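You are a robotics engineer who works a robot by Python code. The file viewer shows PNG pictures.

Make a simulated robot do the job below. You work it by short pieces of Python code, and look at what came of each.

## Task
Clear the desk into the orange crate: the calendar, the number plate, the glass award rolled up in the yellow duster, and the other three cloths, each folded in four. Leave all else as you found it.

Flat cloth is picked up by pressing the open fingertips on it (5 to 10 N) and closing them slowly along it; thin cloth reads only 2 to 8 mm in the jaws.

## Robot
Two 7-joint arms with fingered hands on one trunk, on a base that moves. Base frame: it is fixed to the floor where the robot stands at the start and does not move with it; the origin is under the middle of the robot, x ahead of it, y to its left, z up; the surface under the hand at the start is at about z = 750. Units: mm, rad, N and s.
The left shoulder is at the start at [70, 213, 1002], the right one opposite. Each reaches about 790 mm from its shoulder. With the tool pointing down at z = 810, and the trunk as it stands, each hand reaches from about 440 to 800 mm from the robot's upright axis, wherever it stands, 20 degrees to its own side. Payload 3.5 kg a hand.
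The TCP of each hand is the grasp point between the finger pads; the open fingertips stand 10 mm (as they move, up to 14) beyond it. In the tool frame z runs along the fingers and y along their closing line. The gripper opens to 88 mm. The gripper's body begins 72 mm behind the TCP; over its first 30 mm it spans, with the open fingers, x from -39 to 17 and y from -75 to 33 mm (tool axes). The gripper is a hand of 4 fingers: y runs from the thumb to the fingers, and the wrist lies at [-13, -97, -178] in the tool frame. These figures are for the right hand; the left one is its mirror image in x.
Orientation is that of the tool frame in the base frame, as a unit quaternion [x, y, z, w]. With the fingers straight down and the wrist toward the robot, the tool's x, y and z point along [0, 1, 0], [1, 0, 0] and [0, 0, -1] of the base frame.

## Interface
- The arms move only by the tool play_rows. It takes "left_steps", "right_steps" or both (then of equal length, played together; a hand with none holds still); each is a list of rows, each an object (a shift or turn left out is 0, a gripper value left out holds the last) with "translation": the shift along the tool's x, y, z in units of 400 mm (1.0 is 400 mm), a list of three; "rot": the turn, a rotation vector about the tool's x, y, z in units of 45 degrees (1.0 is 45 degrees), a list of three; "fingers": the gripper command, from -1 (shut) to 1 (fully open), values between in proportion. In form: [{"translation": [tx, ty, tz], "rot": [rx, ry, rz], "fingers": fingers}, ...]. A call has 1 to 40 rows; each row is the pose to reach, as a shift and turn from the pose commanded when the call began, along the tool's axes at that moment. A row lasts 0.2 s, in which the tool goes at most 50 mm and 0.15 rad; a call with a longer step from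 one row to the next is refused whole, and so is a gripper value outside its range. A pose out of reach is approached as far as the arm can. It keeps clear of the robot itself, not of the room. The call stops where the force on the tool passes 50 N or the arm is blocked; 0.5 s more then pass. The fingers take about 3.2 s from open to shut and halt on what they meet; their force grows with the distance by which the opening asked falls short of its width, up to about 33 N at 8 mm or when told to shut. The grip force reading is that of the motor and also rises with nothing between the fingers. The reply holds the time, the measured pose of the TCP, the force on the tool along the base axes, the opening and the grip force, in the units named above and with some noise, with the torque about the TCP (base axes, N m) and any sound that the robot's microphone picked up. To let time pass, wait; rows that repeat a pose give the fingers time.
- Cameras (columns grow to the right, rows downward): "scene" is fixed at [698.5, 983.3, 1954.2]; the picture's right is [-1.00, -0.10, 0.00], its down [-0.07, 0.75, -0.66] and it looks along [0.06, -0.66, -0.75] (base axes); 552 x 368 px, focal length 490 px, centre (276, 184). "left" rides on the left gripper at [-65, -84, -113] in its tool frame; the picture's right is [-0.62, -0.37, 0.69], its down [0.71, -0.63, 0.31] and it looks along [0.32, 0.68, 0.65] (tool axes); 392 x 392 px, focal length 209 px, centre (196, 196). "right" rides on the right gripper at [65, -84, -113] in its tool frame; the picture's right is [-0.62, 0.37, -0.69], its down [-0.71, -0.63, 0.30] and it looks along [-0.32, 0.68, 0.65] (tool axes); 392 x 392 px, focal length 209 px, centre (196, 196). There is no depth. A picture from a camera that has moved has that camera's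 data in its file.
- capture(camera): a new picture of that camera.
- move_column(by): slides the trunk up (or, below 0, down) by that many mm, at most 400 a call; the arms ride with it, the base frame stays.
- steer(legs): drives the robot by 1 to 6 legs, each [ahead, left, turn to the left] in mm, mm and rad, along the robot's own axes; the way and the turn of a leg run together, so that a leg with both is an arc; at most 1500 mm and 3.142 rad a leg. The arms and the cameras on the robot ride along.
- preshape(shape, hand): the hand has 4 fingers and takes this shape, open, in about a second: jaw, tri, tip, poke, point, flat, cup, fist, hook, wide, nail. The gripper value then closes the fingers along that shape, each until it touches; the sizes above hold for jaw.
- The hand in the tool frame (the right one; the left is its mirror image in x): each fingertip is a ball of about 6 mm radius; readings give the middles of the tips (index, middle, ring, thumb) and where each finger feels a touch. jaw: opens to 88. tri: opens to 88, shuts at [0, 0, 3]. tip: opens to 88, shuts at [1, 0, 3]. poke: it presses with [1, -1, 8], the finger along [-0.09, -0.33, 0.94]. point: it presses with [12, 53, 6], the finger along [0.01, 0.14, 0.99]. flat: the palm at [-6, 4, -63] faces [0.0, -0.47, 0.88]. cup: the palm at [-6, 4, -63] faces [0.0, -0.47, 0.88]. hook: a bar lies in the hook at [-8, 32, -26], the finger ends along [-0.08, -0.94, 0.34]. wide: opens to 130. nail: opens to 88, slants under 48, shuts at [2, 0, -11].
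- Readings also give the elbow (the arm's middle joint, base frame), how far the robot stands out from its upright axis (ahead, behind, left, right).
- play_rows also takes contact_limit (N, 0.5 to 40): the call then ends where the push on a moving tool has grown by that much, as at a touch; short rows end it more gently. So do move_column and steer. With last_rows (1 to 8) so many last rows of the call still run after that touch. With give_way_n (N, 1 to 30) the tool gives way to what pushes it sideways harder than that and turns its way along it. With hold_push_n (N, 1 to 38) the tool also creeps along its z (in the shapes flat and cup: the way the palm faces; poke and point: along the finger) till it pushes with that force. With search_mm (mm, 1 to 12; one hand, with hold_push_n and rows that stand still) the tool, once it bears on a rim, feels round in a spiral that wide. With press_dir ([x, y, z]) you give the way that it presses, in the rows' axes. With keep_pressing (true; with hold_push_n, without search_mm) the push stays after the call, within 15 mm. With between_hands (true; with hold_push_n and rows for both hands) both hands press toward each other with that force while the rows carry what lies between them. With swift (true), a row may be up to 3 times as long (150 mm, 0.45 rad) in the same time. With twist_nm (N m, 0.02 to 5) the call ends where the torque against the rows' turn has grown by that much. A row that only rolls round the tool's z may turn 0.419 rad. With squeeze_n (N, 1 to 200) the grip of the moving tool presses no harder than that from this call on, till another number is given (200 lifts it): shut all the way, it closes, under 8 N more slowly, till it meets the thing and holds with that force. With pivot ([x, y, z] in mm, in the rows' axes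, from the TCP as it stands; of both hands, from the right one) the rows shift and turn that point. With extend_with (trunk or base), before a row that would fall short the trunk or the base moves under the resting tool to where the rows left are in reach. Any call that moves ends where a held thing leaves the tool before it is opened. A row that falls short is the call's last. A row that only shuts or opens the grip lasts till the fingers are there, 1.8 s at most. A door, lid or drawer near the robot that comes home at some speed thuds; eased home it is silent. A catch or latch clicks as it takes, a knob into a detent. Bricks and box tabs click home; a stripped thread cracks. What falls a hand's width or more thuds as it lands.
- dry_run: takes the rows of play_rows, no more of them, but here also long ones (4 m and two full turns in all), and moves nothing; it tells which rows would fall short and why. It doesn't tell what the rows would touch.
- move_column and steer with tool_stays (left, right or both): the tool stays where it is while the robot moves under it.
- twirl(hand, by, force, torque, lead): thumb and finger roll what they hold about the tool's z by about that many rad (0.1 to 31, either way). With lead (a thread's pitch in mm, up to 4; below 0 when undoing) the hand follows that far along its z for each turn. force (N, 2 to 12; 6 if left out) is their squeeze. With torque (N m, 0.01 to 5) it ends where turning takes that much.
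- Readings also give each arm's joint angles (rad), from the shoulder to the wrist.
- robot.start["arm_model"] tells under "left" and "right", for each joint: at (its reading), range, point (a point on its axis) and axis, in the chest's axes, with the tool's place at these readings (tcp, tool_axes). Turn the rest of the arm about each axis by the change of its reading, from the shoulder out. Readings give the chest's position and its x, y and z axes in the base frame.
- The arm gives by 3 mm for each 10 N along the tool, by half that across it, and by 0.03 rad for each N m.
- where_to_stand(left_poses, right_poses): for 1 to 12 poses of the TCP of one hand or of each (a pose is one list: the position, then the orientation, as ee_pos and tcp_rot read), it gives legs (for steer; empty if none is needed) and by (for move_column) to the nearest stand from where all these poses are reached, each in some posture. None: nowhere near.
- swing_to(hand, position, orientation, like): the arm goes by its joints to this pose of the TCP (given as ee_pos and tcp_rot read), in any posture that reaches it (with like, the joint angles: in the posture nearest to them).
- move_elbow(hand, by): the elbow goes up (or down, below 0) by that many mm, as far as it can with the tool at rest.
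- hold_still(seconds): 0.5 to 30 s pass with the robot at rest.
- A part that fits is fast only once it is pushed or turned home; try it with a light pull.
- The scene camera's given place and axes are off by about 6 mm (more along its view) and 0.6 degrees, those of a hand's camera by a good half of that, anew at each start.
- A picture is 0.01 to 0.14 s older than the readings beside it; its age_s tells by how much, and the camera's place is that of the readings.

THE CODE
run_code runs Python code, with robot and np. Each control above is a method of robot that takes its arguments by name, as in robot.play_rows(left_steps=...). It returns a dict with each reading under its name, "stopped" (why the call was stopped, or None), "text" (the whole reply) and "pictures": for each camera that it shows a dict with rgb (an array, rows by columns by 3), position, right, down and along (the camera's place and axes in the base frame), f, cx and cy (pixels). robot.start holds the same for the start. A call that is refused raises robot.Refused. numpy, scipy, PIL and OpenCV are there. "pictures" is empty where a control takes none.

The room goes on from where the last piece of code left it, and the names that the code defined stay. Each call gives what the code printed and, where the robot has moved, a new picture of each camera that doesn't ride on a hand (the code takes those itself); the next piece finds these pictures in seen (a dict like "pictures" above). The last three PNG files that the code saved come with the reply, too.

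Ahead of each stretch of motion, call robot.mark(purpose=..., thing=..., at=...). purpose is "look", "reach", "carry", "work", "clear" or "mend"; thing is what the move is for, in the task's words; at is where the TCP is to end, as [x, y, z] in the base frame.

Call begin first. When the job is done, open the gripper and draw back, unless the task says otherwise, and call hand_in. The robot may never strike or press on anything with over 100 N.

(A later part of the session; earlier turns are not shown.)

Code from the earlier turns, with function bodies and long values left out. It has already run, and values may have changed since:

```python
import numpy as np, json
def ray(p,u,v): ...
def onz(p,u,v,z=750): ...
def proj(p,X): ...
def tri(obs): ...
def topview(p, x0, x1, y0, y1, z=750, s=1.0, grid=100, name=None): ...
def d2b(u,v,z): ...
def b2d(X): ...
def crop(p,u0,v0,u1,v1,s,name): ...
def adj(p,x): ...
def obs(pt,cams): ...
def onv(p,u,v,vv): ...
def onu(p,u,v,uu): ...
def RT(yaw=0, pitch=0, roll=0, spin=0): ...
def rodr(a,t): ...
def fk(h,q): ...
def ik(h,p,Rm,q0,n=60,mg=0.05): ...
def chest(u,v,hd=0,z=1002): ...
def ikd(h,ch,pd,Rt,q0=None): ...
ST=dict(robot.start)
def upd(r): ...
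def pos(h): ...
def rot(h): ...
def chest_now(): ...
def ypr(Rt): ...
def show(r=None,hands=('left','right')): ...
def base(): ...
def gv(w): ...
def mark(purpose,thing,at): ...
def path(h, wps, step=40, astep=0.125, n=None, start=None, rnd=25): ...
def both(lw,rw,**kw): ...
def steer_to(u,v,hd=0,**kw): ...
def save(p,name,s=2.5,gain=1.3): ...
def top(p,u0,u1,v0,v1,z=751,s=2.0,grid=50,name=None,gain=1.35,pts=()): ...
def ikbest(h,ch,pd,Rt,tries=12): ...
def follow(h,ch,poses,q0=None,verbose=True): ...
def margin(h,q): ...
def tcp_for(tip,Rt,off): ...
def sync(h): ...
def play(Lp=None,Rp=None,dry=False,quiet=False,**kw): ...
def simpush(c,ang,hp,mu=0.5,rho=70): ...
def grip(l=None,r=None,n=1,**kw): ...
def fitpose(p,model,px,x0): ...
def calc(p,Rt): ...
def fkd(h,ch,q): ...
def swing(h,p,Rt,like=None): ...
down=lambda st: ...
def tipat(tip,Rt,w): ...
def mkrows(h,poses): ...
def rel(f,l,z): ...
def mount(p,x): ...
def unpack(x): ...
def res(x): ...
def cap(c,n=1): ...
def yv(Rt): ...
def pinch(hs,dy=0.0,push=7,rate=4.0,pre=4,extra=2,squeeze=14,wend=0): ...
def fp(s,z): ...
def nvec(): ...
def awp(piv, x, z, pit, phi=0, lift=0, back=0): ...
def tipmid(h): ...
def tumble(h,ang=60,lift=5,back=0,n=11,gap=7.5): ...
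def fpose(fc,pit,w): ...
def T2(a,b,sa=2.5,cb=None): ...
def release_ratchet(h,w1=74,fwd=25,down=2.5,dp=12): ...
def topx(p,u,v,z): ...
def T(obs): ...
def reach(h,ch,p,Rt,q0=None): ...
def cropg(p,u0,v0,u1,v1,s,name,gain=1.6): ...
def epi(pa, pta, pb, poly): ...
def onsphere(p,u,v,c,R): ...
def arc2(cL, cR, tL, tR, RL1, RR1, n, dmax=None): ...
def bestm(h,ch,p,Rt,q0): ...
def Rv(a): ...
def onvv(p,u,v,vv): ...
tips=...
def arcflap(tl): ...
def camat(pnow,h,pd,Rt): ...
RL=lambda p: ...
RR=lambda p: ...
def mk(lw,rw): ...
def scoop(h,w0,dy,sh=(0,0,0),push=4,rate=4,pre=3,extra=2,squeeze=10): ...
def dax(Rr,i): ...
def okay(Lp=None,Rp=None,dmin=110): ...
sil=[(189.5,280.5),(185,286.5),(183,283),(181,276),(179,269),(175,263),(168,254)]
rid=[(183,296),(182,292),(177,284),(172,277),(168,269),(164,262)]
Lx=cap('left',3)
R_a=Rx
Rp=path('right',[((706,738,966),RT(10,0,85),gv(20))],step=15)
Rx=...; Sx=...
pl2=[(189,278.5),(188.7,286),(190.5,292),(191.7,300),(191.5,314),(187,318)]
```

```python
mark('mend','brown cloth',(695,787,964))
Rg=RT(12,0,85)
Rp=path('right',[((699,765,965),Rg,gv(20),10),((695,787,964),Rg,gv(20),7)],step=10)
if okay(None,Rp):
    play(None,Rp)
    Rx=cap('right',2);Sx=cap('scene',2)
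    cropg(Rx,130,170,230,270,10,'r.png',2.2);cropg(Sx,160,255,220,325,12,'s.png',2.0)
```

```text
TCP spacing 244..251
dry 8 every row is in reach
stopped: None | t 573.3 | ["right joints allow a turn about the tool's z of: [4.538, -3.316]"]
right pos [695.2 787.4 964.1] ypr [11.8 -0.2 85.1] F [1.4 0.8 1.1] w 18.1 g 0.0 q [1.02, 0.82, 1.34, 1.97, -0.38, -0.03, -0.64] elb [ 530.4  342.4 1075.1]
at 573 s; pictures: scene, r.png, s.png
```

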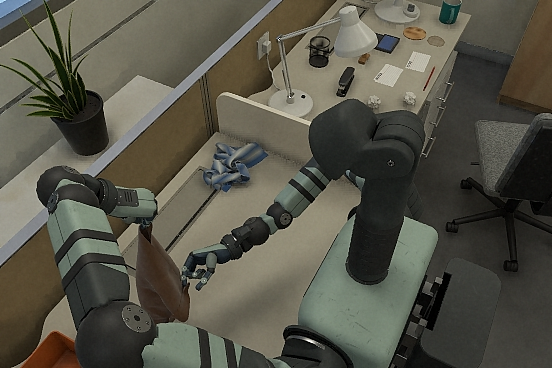

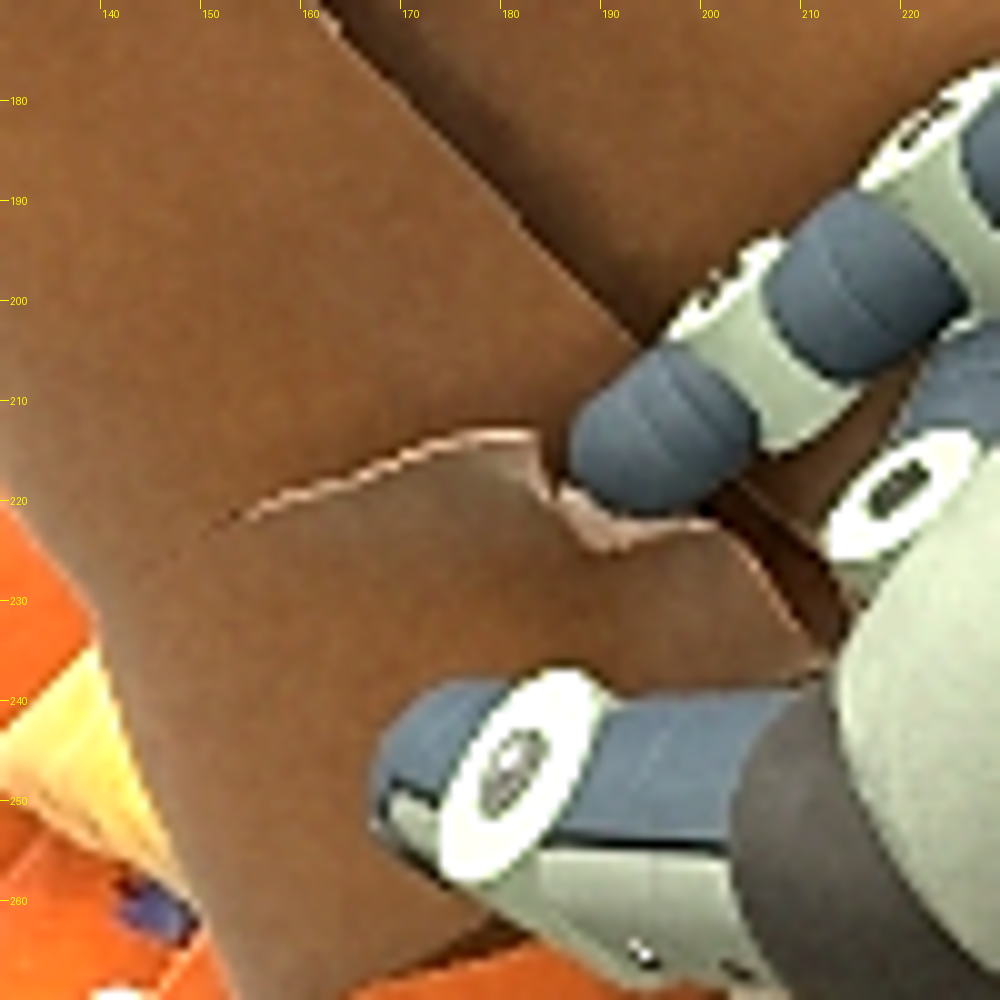

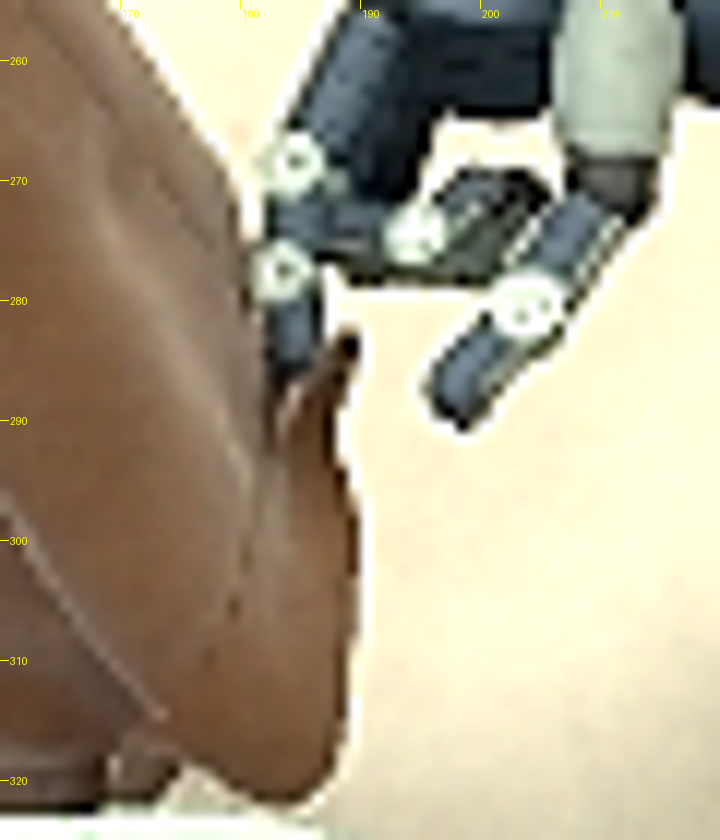

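```python
T([(Rx,174,246.5),(Sx,198.3,288)]);T([(Rx,194,215),(Sx,184.5,284)]);print(tips('right'))
pl=[(189,282.5),(186,286),(183.5,290),(182,296),(180,303),(177,310)]
pl2=[(189.5,282.5),(188.3,288),(188.3,292),(189.7,300),(189,314),(187,320)]
for pt in ((212,235.5),(201.5,222.5),(191,225),(183.5,213.5),(170,216),(155,221.5)):
    q=(pt[0]+1.3,pt[1]+4)
    print('in ',pt,end=' '); epi(Rx,q,Sx,[(a+0.9,b+0.9) for a,b in pl])
    print('out',pt,end=' '); epi(Rx,q,Sx,[(a+0.9,b+0.9) for a,b in pl2])
print('tips w/ offsets');T([(Rx,175.3,250.5),(Sx,199.2,288.9)]);T([(Rx,195.3,219),(Sx,185.4,284.9)])
save(Rx,'r.png',gain=2.0)
```

```text
[676.8 789.5 964.3] [[-1.7, 5.1], [-1.2, -1.1]]
[709.8 795.3 963.2] [[-1.2, 3.4], [-0.8, -1.0]]
[[709.8 794.9 963.6]
 [700.  748.9 959.5]
 [699.  739.9 947.4]
 [678.  786.3 964.3]]
in  (212, 235.5) [705.7 784.1 943.4] err 0.0 [189.2 284.2]
out (212, 235.5) [704.  781.7 945.3] err 0.5 [190.4 283.4]
in  (201.5, 222.5) [703.2 785.5 956.5] err 5.8 [189.9 283.4]
out (201.5, 222.5) [702.4 784.9 956.8] err 6.4 [190.4 283.4]
in  (191, 225) [698.6 788.5 961.8] err 1.9 [189.9 283.4]
out (191, 225) [697.9 787.9 962. ] err 2.6 [190.4 283.4]
in  (183.5, 213.5) [698.  790.6 970.6] err 7.6 [189.9 283.4]
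out (183.5, 213.5) [697.3 790.  970.8] err 8.3 [190.4 283.4]
in  (170, 216) [692.5 794.2 977.1] err 3.2 [189.9 283.4]
out (170, 216) [691.8 793.6 977.3] err 3.9 [190.4 283.4]
in  (155, 221.5) [691.4 815.9 974.7] err 0.0 [184.3 291.2]
out (155, 221.5) [685.6 801.1 981.1] err 0.0 [189.9 285.7]
tips w/ offsets
[675.2 789.3 961.6] [[-1.8, 5.6], [-1.3, -1.1]]
[708.1 795.  960.1] [[-1.2, 3.6], [-0.8, -1.0]]
at 573 s; pictures: r.png
```

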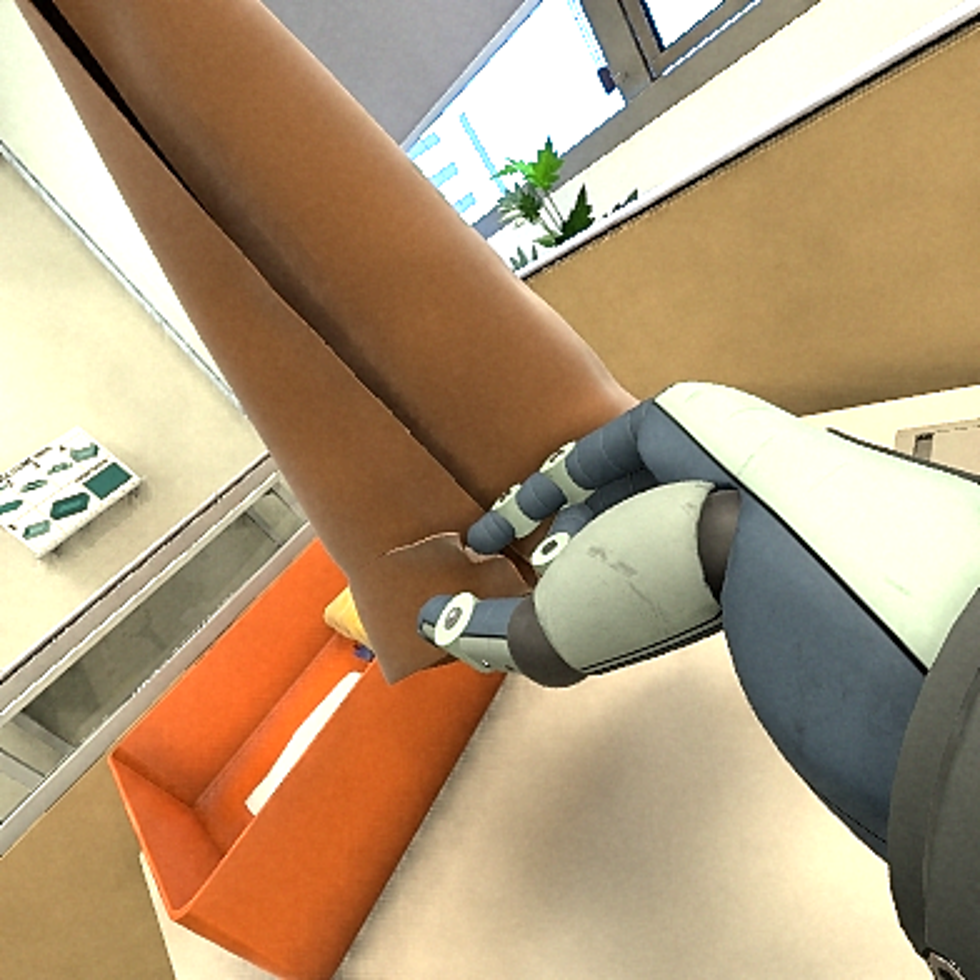

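```python
mark('mend','brown cloth',(688,798,925))
Rp=path('right',[((691,798,964),Rg,gv(20),6),((690,800,948),Rg,gv(20),7),((688,799,928),Rg,gv(20),7)],step=7,rnd=5)
if okay(None,Rp):
    play(None,Rp,contact_limit=3)
    show()
    Rx=cap('right',2);Sx=cap('scene',2)
    save(Rx,'r.png',gain=2.0);cropg(Sx,150,255,230,335,11,'s.png',2.0)
```

```text
TCP spacing 244..279
dry 9 every row is in reach
stopped: None | t 575.8 | ["right joints allow a turn about the tool's z of: [4.712, -1.571]"]
right pos [687.8 798.6 927.8] ypr [12.3 -0.2 85.1] F [1.1 0.9 1.2] w 18.1 g 0.0 q [0.96, 0.75, 1.3, 1.87, -0.44, -0.07, -0.68] elb [ 533.3  358.9 1055.2]
left pos [ 745.5  824.5 1200.2] ypr [-135.     0.1   15.1] F [-0.2  0.1 -0.1] w 0.0 g 4.9 q [2.46, 0.43, 0.84, 1.44, 0.34, -1.35, -2.23] elb [ 537.1 1068.6 1399. ]
right pos [687.8 798.6 927.8] ypr [12.3 -0.2 85.1] F [1.1 0.9 1.2] w 18.1 g 0.0 q [0.96, 0.75, 1.3, 1.87, -0.44, -0.07, -0.68] elb [ 533.3  358.9 1055.2]
at 576 s; pictures: scene, r.png, s.png
```

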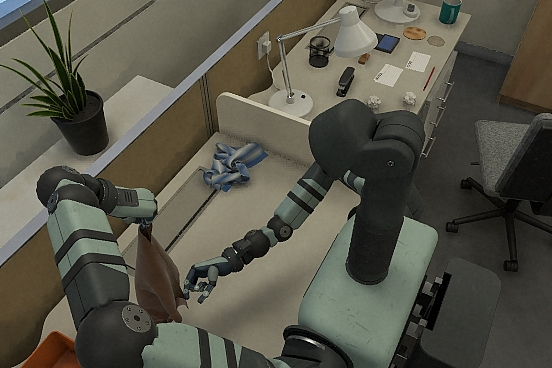

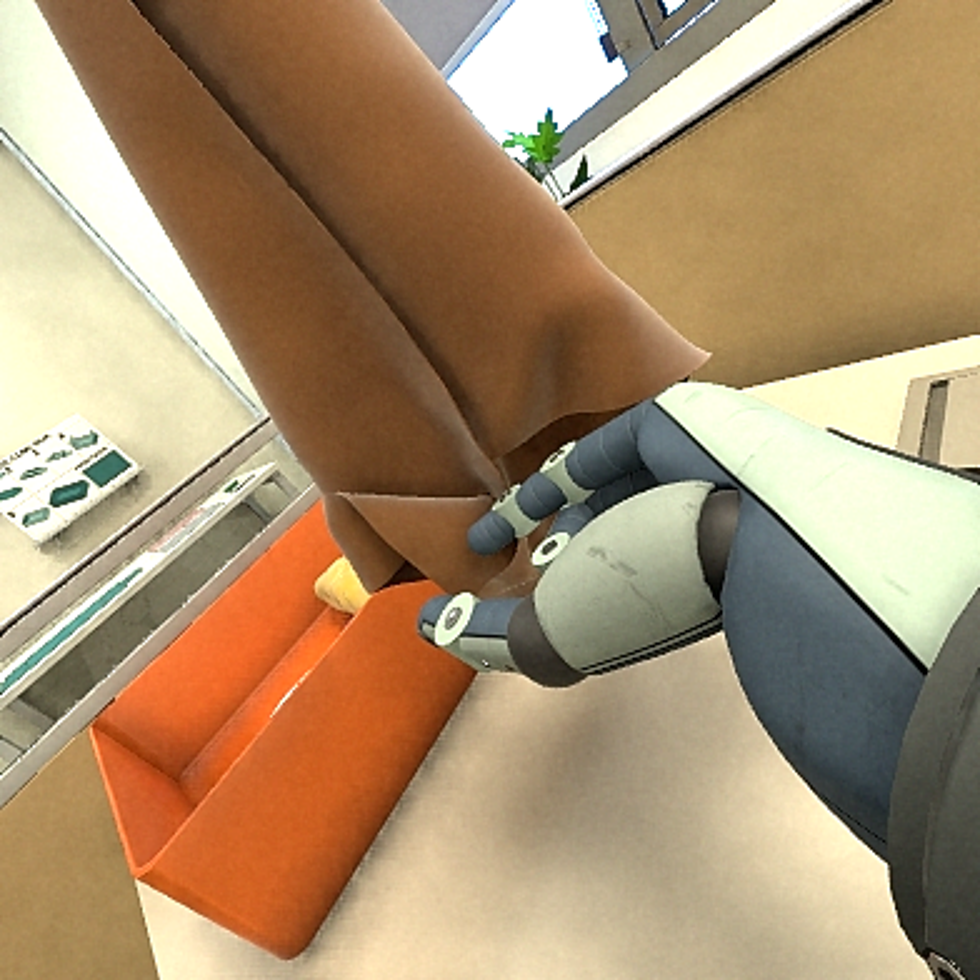

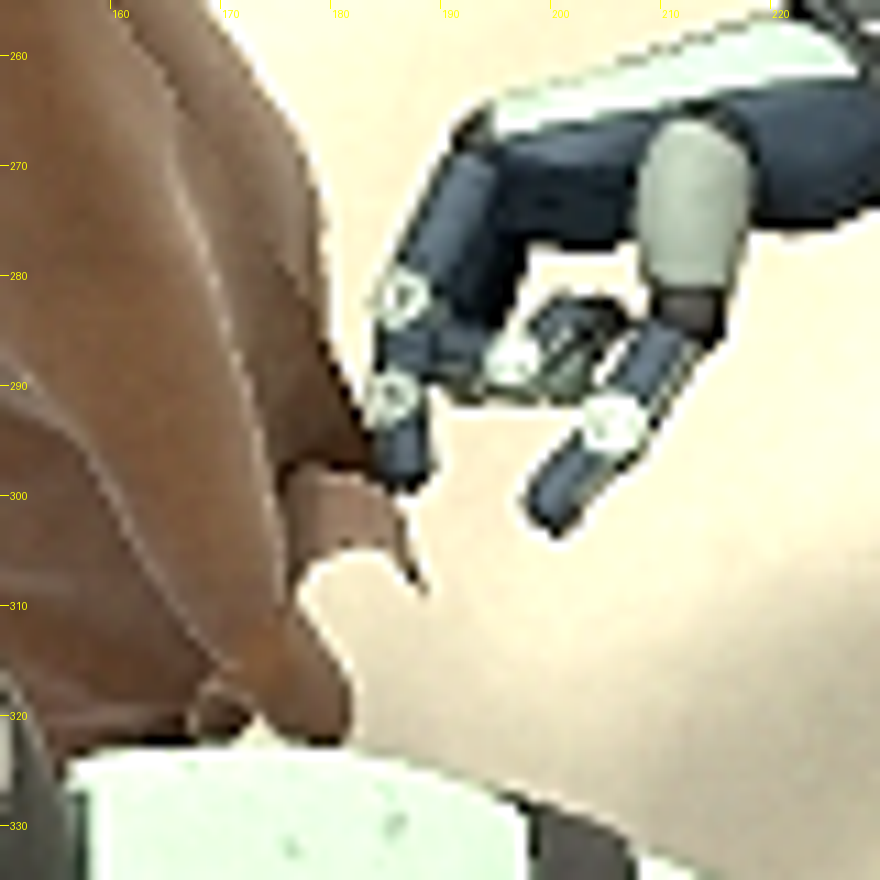

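```python
Rx=cap('right',3);Sx=cap('scene',3);Lx=cap('left',2)
T([(Rx,134.5,197.5),(Sx,188.5,309)])
T([(Rx,195,199),(Sx,178,297)])
cropg(Rx,115,160,235,260,8,'r.png',2.4);cropg(Sx,160,275,215,330,16,'s.png',2.0);cropg(Lx,312,160,392,240,11,'l.png',2.0)
```

```text
[677.4 836.8 960.1] [[-6.3, 14.7], [-3.6, -4.4]]
[718.6 816.8 930. ] [[-1.4, 3.4], [-0.8, -1.1]]
at 576 s; pictures: r.png, s.png, l.png
```

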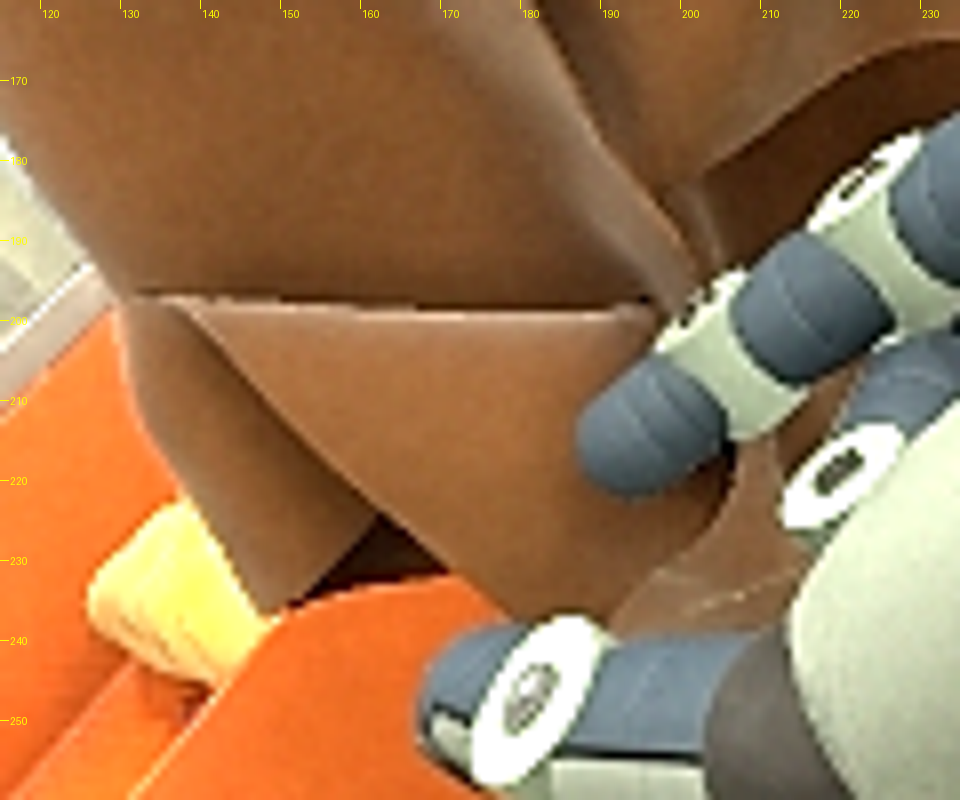

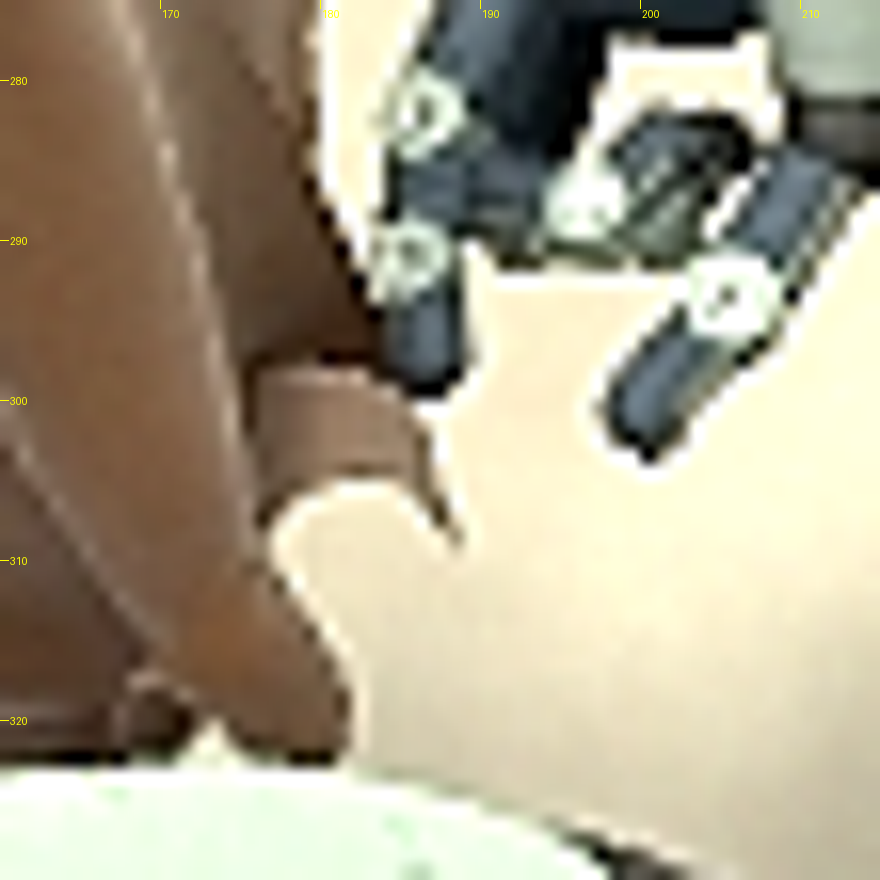

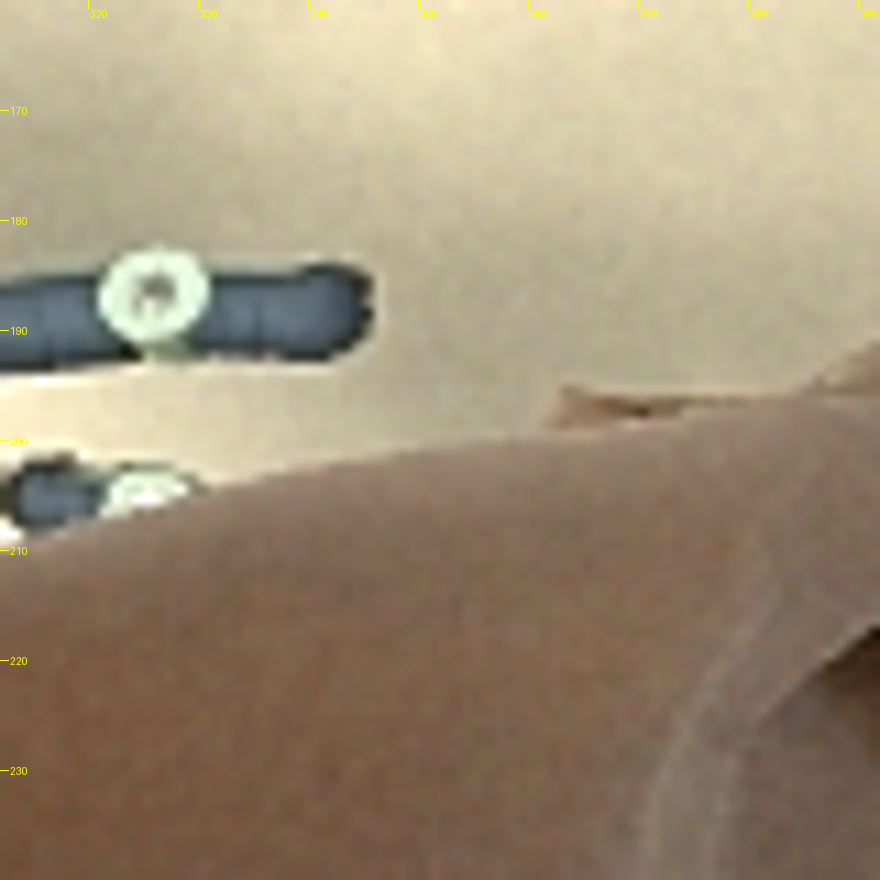

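```python
T([(Lx,363.3,195.3),(Sx,188.6,309)])
T([(Lx,342,188.3),(Sx,200.5,300.8)]); print(tips('right'))
T([(Rx,184,243),(Sx,188.6,309)]);T([(Rx,184,243),(Lx,363.3,195.3)]);T([(Rx,174,246.5),(Lx,342,188.3)]);T([(Rx,174,246.5),(Sx,200.5,300.8)])
plA=[(188.6,309),(187,305),(186,300.5),(183,298),(176,298)]
plB=[(188.6,309),(186,305.5),(182,305),(178,307),(176.5,310)]
for pt in ((192,237),(203,227),(207,218)):
    print('A',pt,end=' '); epi(Rx,(pt[0]-1.3,pt[1]+4),Sx,[(a-0.9,b-1.0) for a,b in plA])
for pt in ((177,236),(162,224),(148,211)):
    print('B',pt,end=' '); epi(Rx,(pt[0]-1.3,pt[1]+4),Sx,[(a-0.9,b-1.0) for a,b in plB])
```

```text
[681.9 829.8 916.3] [[-2.6, 0.0], [-0.7, 1.2]]
[668.2 802.1 918.4] [[-3.4, 0.3], [-0.9, 1.8]]
[[702.3 806.3 927.3]
 [692.9 760.1 923.2]
 [692.1 751.2 911.1]
 [670.6 797.4 928.1]]
[687.5 823.6 909.1] [[-0.9, 2.6], [-0.7, -0.7]]
[685.9 828.3 908.3] [[-4.6, 4.2], [-1.5, 3.3]]
[672.4 808.6 925.5] [[-2.9, 2.6], [-0.6, 1.7]]
[668.7 800.2 928.6] [[-1.8, 5.1], [-1.2, -1.1]]
A (192, 237) [693.6 819.3 908.2] err 0.0 [186.8 305.8]
A (203, 227) [703.4 810.9 910.3] err 0.0 [185.4 300.7]
A (207, 218) [710.7 808.7 913.5] err 0.1 [183.2 297.9]
B (177, 236) [686.5 825.2 917.3] err 0.0 [187.3 307.5]
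B (162, 224) [685.2 828.5 933.6] err 0.0 [185.9 305.6]
B (148, 211) [685.9 833.7 948.3] err 0.0 [183.4 304.3]
at 576 s; pictures: none, as the robot has not moved
```

```python
mark('mend','brown cloth',(722,762,915))
Rp=path('right',[((695,775,922),RT(20,0,85),gv(20),10),((722,762,915),RT(42,0,85),gv(20),14)],step=12)
if okay(None,Rp):
    play(None,Rp)
    upd(robot.hold_still(seconds=1.5))
    Rx=cap('right',2);Sx=cap('scene',2);Lx=cap('left',2)
    save(Rx,'r.png',gain=2.0);cropg(Sx,150,255,230,335,11,'s.png',2.0);cropg(Lx,302,160,392,240,11,'l.png',2.0)
```

```text
TCP spacing 281..293
dry 8 every row is in reach
stopped: None | t 578.0 | ["right joints allow a turn about the tool's z of: [2.269, -0.698]"]
right pos [722.1 761.9 915.3] ypr [41.9  0.4 84.8] F [1.1 1.  0.9] w 18.1 g 0.0 q [1.14, 0.58, 1.26, 1.3, -0.24, -0.89, -0.48] elb [ 579.3  401.4 1078.9]
at 580 s; pictures: scene, r.png, s.png, l.png
```

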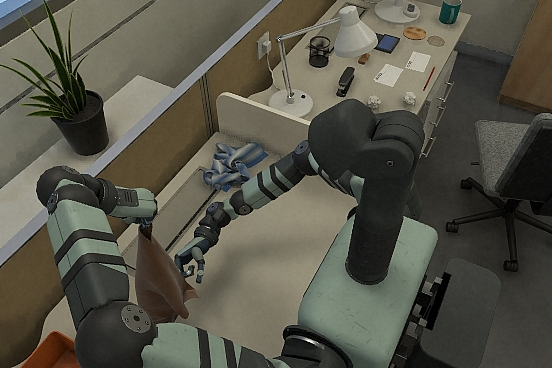

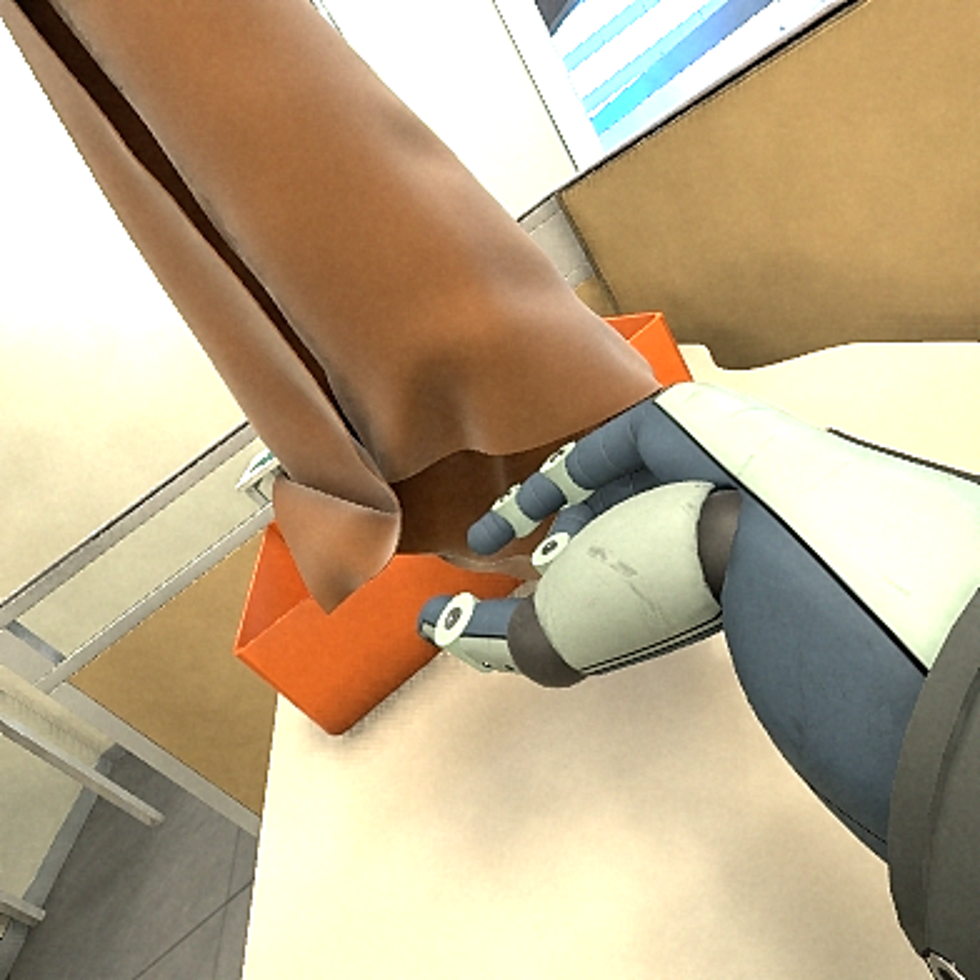

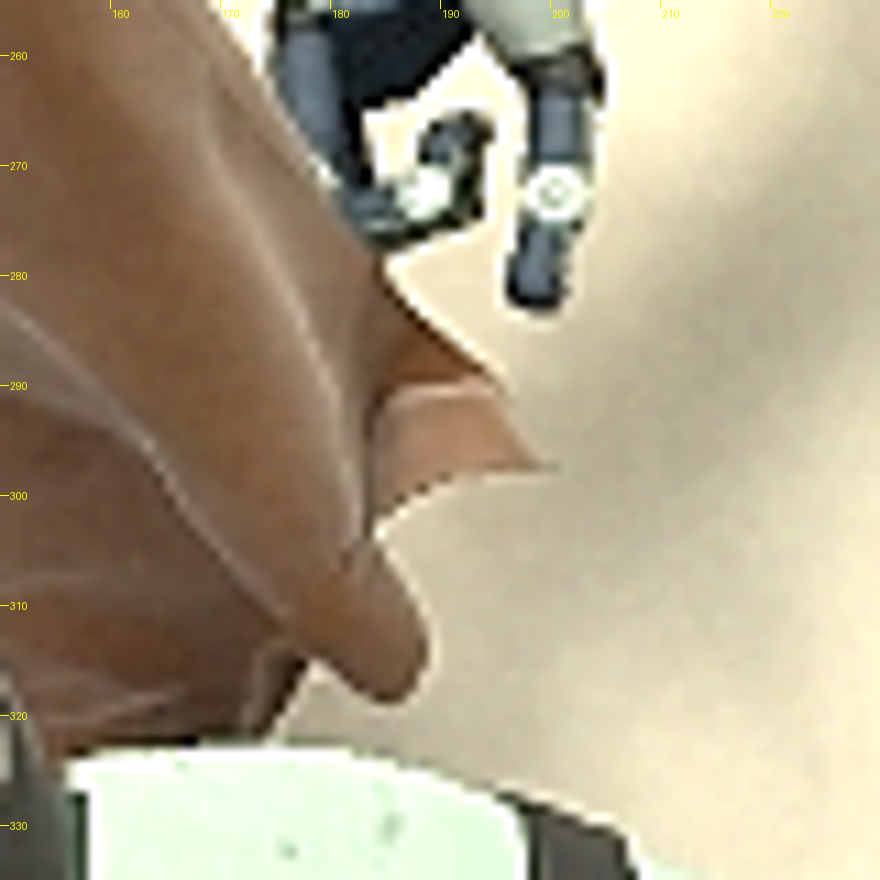

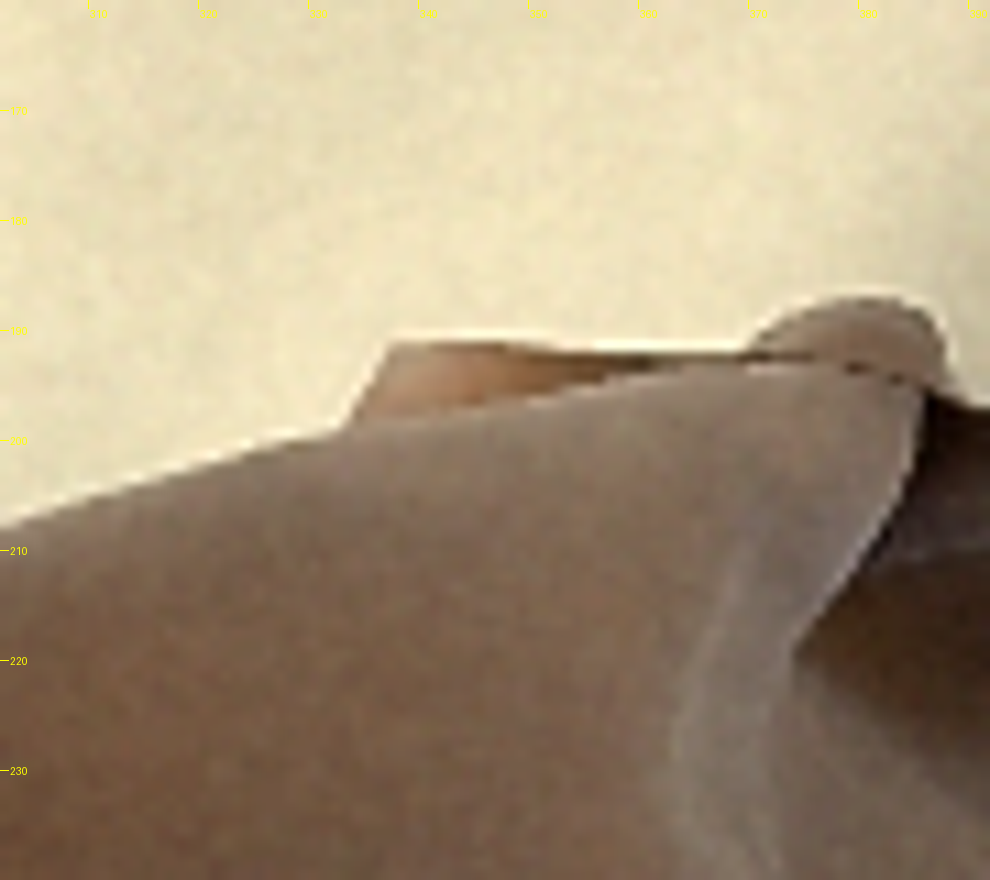

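```python
Rx=cap('right',2);Sx=cap('scene',2)
cropg(Rx,95,175,195,265,10,'r.png',2.0);cropg(Sx,170,270,215,315,20,'s.png',2.0)
T([(Rx,131.5,245),(Sx,200.5,297.5)])
T([(Rx,174,246.5),(Sx,198.6,281)]);print(tips('right'))
plA=[(200.5,297.5),(197,294),(194.5,289.5),(185,279)]
plB=[(200.5,297.5),(194,297.8),(189,300),(184,303.5)]
for pt in ((143,235),(156,224),(160,208),(155,193)):
    print('A',pt,end=' '); epi(Rx,(pt[0]-1.3,pt[1]+4),Sx,[(a-0.9,b-1.0) for a,b in plA])
for pt in ((124,235),(117,222),(111,207)):
    print('B',pt,end=' '); epi(Rx,(pt[0]-1.3,pt[1]+4),Sx,[(a-0.9,b-1.0) for a,b in plB])
```

```text
[674.5 792.6 922.4] [[-1.7, 2.7], [-1.0, -0.2]]
[705.4 756.2 916.2] [[-1.7, 3.0], [-0.9, -0.3]]
[[730.5 775.8 915. ]
 [745.1 731.  911. ]
 [748.9 722.9 898.9]
 [707.3 752.4 915.5]]
A (143, 235) [687.8 787.3 924. ] err 0.1 [195.9 292.7]
A (156, 224) [702.6 780.4 927.4] err 0.3 [192.1 286.9]
A (160, 208) [712.7 779.1 936. ] err 0.3 [188.5 282.8]
A (155, 193) [717.3 780.3 947.6] err 0.1 [185.8 279.9]
B (124, 235) [674.5 795.7 931.1] err 0.1 [198.3 296.6]
B (117, 222) [675.9 803.1 941.6] err 0.1 [195.3 296.7]
B (111, 207) [678.2 813.5 952.6] err 0.0 [191.2 297.6]
at 580 s; pictures: r.png, s.png
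```

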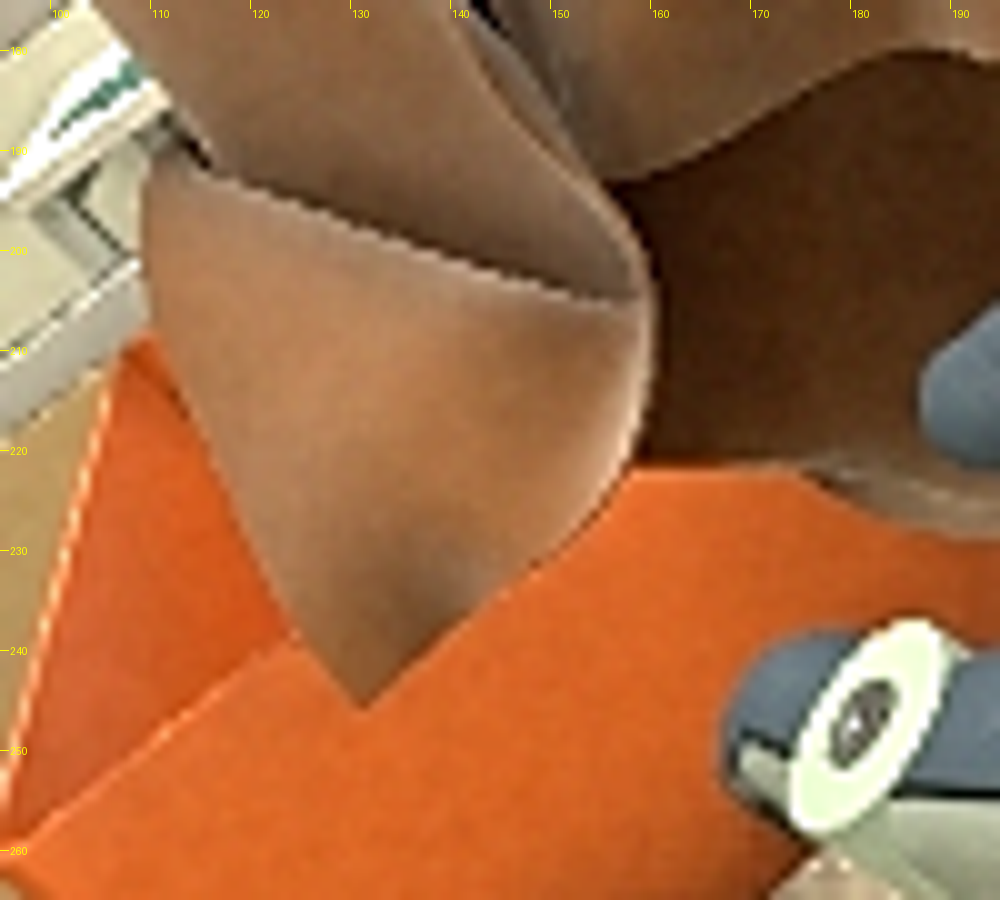

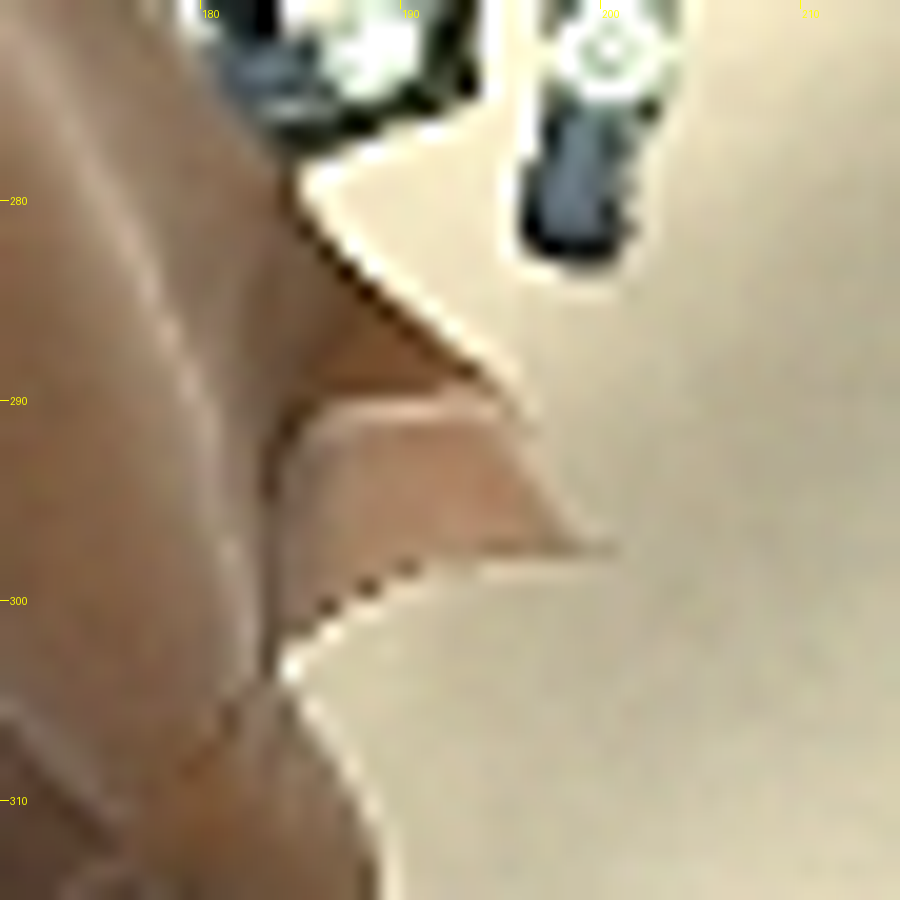

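```python
from scipy.spatial.transform import Rotation as Rot_
def Raxes(y,z):
    z=np.array(z,float);z/=np.linalg.norm(z);y=np.array(y,float);y-=z*(y@z);y/=np.linalg.norm(y);x_=np.cross(y,z)
    o=d2b(0,0,0)
    M=np.stack([d2b(*a)-o for a in (x_,y,z)],1)
    return Rot_.from_matrix(M)
Rg=Raxes((0.5,0.77,-0.38),(-0.84,0.545,0.0))
print(np.degrees((Rg*rot('right').inv()).magnitude()))
mark('mend','brown cloth',(689,789,932))
Rp=path('right',[((706,772,908),Rg,gv(20),10),((690,783,913),Rg,gv(20),8),((689,788.5,932),Rg,gv(20),6)],step=10,rnd=6)
if okay(None,Rp):
    play(None,Rp)
    Rx=cap('right',2);Sx=cap('scene',2)
    cropg(Rx,135,175,235,275,10,'r.png',2.0);cropg(Sx,170,265,220,315,18,'s.png',2.0)
```

```text
27.289397083168538
TCP spacing 277..299
dry 12 every row is in reach
stopped: None | t 582.2 | ["right joints allow a turn about the tool's z of: [1.745, -0.873]"]
right pos [689.2 788.5 932.2] ypr [ 57.2 -22.7  90.1] F [1.1 1.1 0.8] w 18.1 g 0.1 q [1.33, 0.45, 1.16, 1.3, 0.03, -1.0, -0.23] elb [ 610.9  434.1 1118.1]
at 582 s; pictures: scene, r.png, s.png
```

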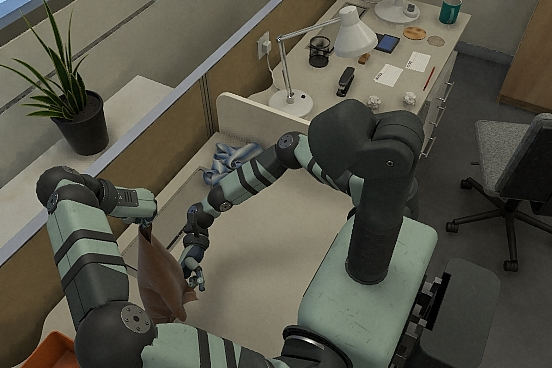

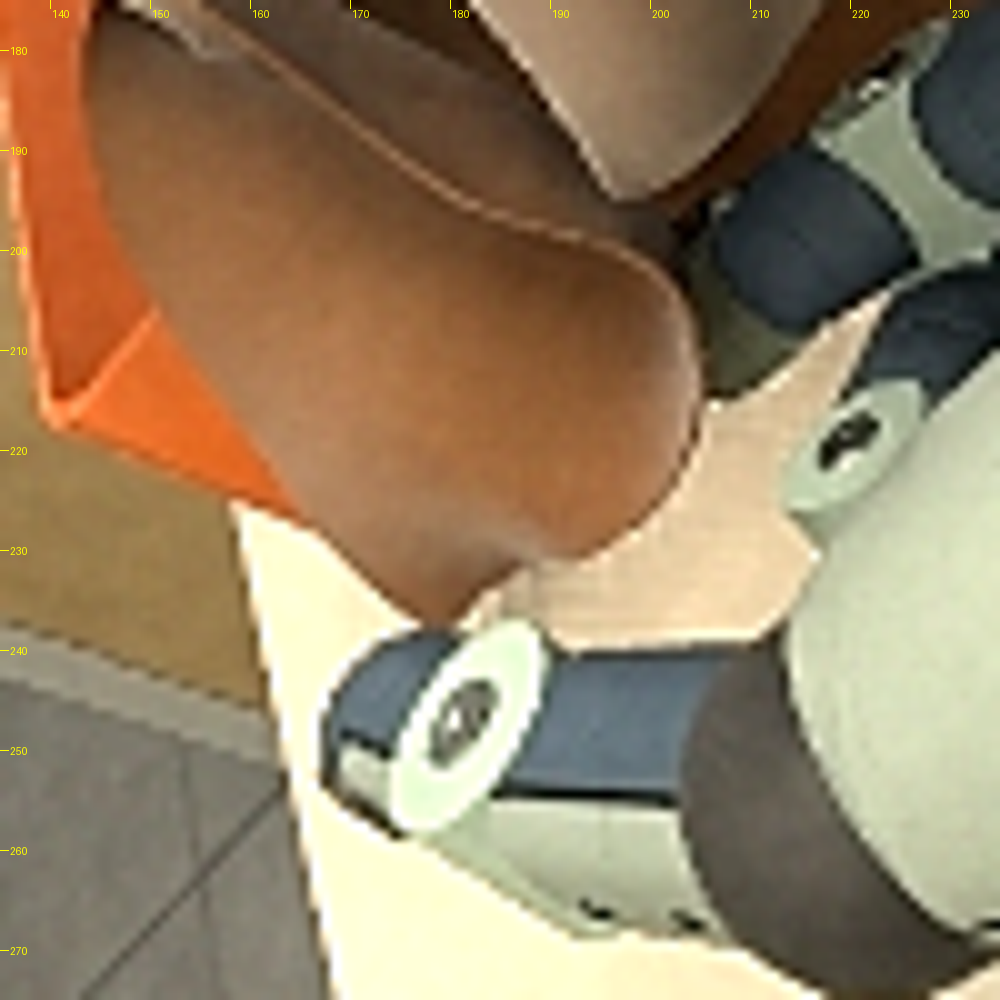

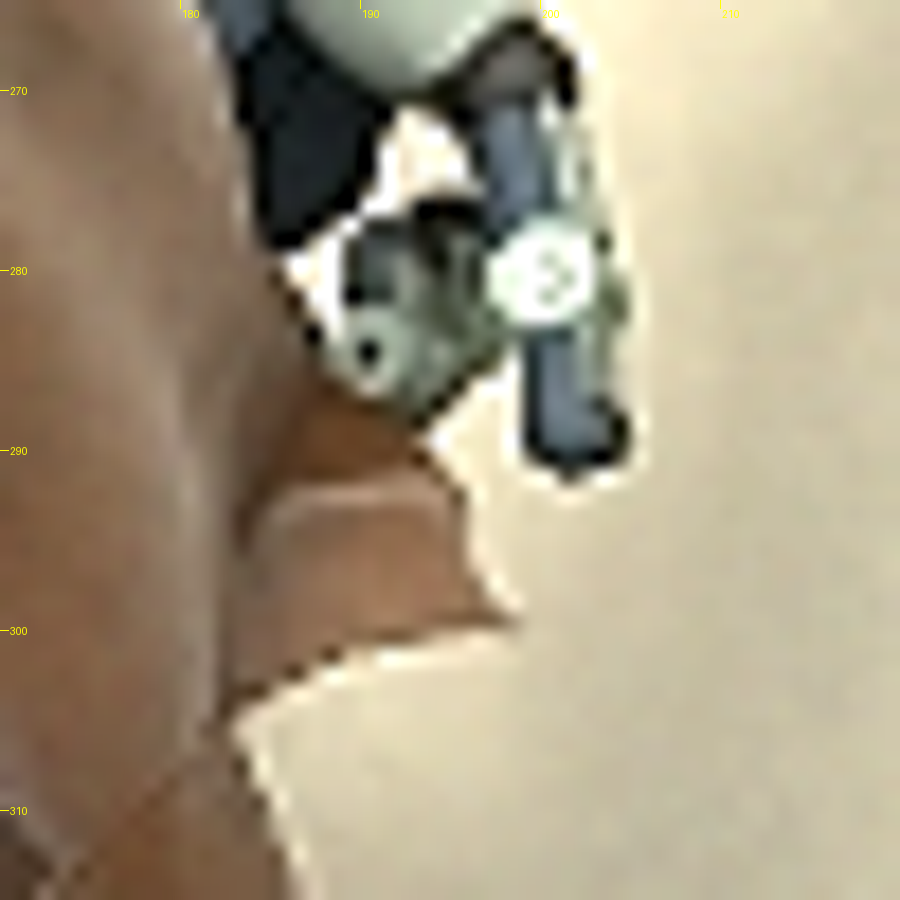

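```python
def tri2(obs):
    A=np.zeros((3,3));b=np.zeros(3)
    for p,u_,v_ in obs:
        d=np.array(p['along'])+np.array(p['right'])*(u_-p['cx'])/p['f']+np.array(p['down'])*(v_-p['cy'])/p['f']; d/=np.linalg.norm(d)
        M=np.eye(3)-np.outer(d,d); A+=M; b+=M@np.array(p['position'])
    return np.linalg.solve(A,b)
def intool(h,Xb): return rot(h).inv().apply(Xb-d2b(*pos(h)))
th_=intool('right',tri2([(Rx,174,246.5),(Sx,202,288.7)])); off=np.array(ST['right_fingertips'][3])-th_
print(th_,off)
for a,b in (((179,238),(199,299.5)),((188,231.5),(196,295)),((200,226),(195.5,292)),((167,228),(192,301.3)),((158,215),(187,302.5))):
    print(a,intool('right',tri2([(Rx,)+a,(Sx,)+b]))+off)
```

```text
[  1.1 -16.    5.7] [-0.7 -1.1 -3.3]
(179, 238) [-7.4  1.8 16.8]
(188, 231.5) [-4.6  2.8  3.9]
(200, 226) [-6.3  3.8 -6.2]
(167, 228) [ 6.3  8.7 20.9]
(158, 215) [18.8 14.9 24. ]
at 582 s; pictures: none, as the robot has not moved
```

```python
Pg=pos('right')+5*dax(Rg,0)+3.5*dax(Rg,2)+2*dax(Rg,1)
mark('mend','brown cloth',tuple(Pg))
Rp=[(Pg,Rg,gv(20)),(Pg,Rg,gv(16))]+[(Pg,Rg,-1)]*4
play(None,Rp,squeeze_n=10)
Rx=cap('right',2);Sx=cap('scene',2)
cropg(Rx,135,175,235,275,10,'r.png',2.0);cropg(Sx,170,265,220,315,18,'s.png',2.0)
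print(ST['right_fingertips'],np.linalg.norm(pos('left')-pos('right')))
```

```text
stopped: None | t 585.1 | ["right joints allow a turn about the tool's z of: [1.745, -0.873]"]
right pos [688.6 793.4 936.1] ypr [ 57.2 -22.7  90.1] F [1.2 1.  0.7] w 0.0 g 9.9 q [1.33, 0.45, 1.16, 1.31, 0.03, -0.99, -0.22] elb [ 611.3  435.5 1120.1]
[[1.8, 2.4, 3.6], [-7.3, -2.9, -47.9], [-21.0, -5.5, -53.7], [0.3, -7.1, 3.6]] 272.18894172982124
at 585 s; pictures: scene, r.png, s.png
```

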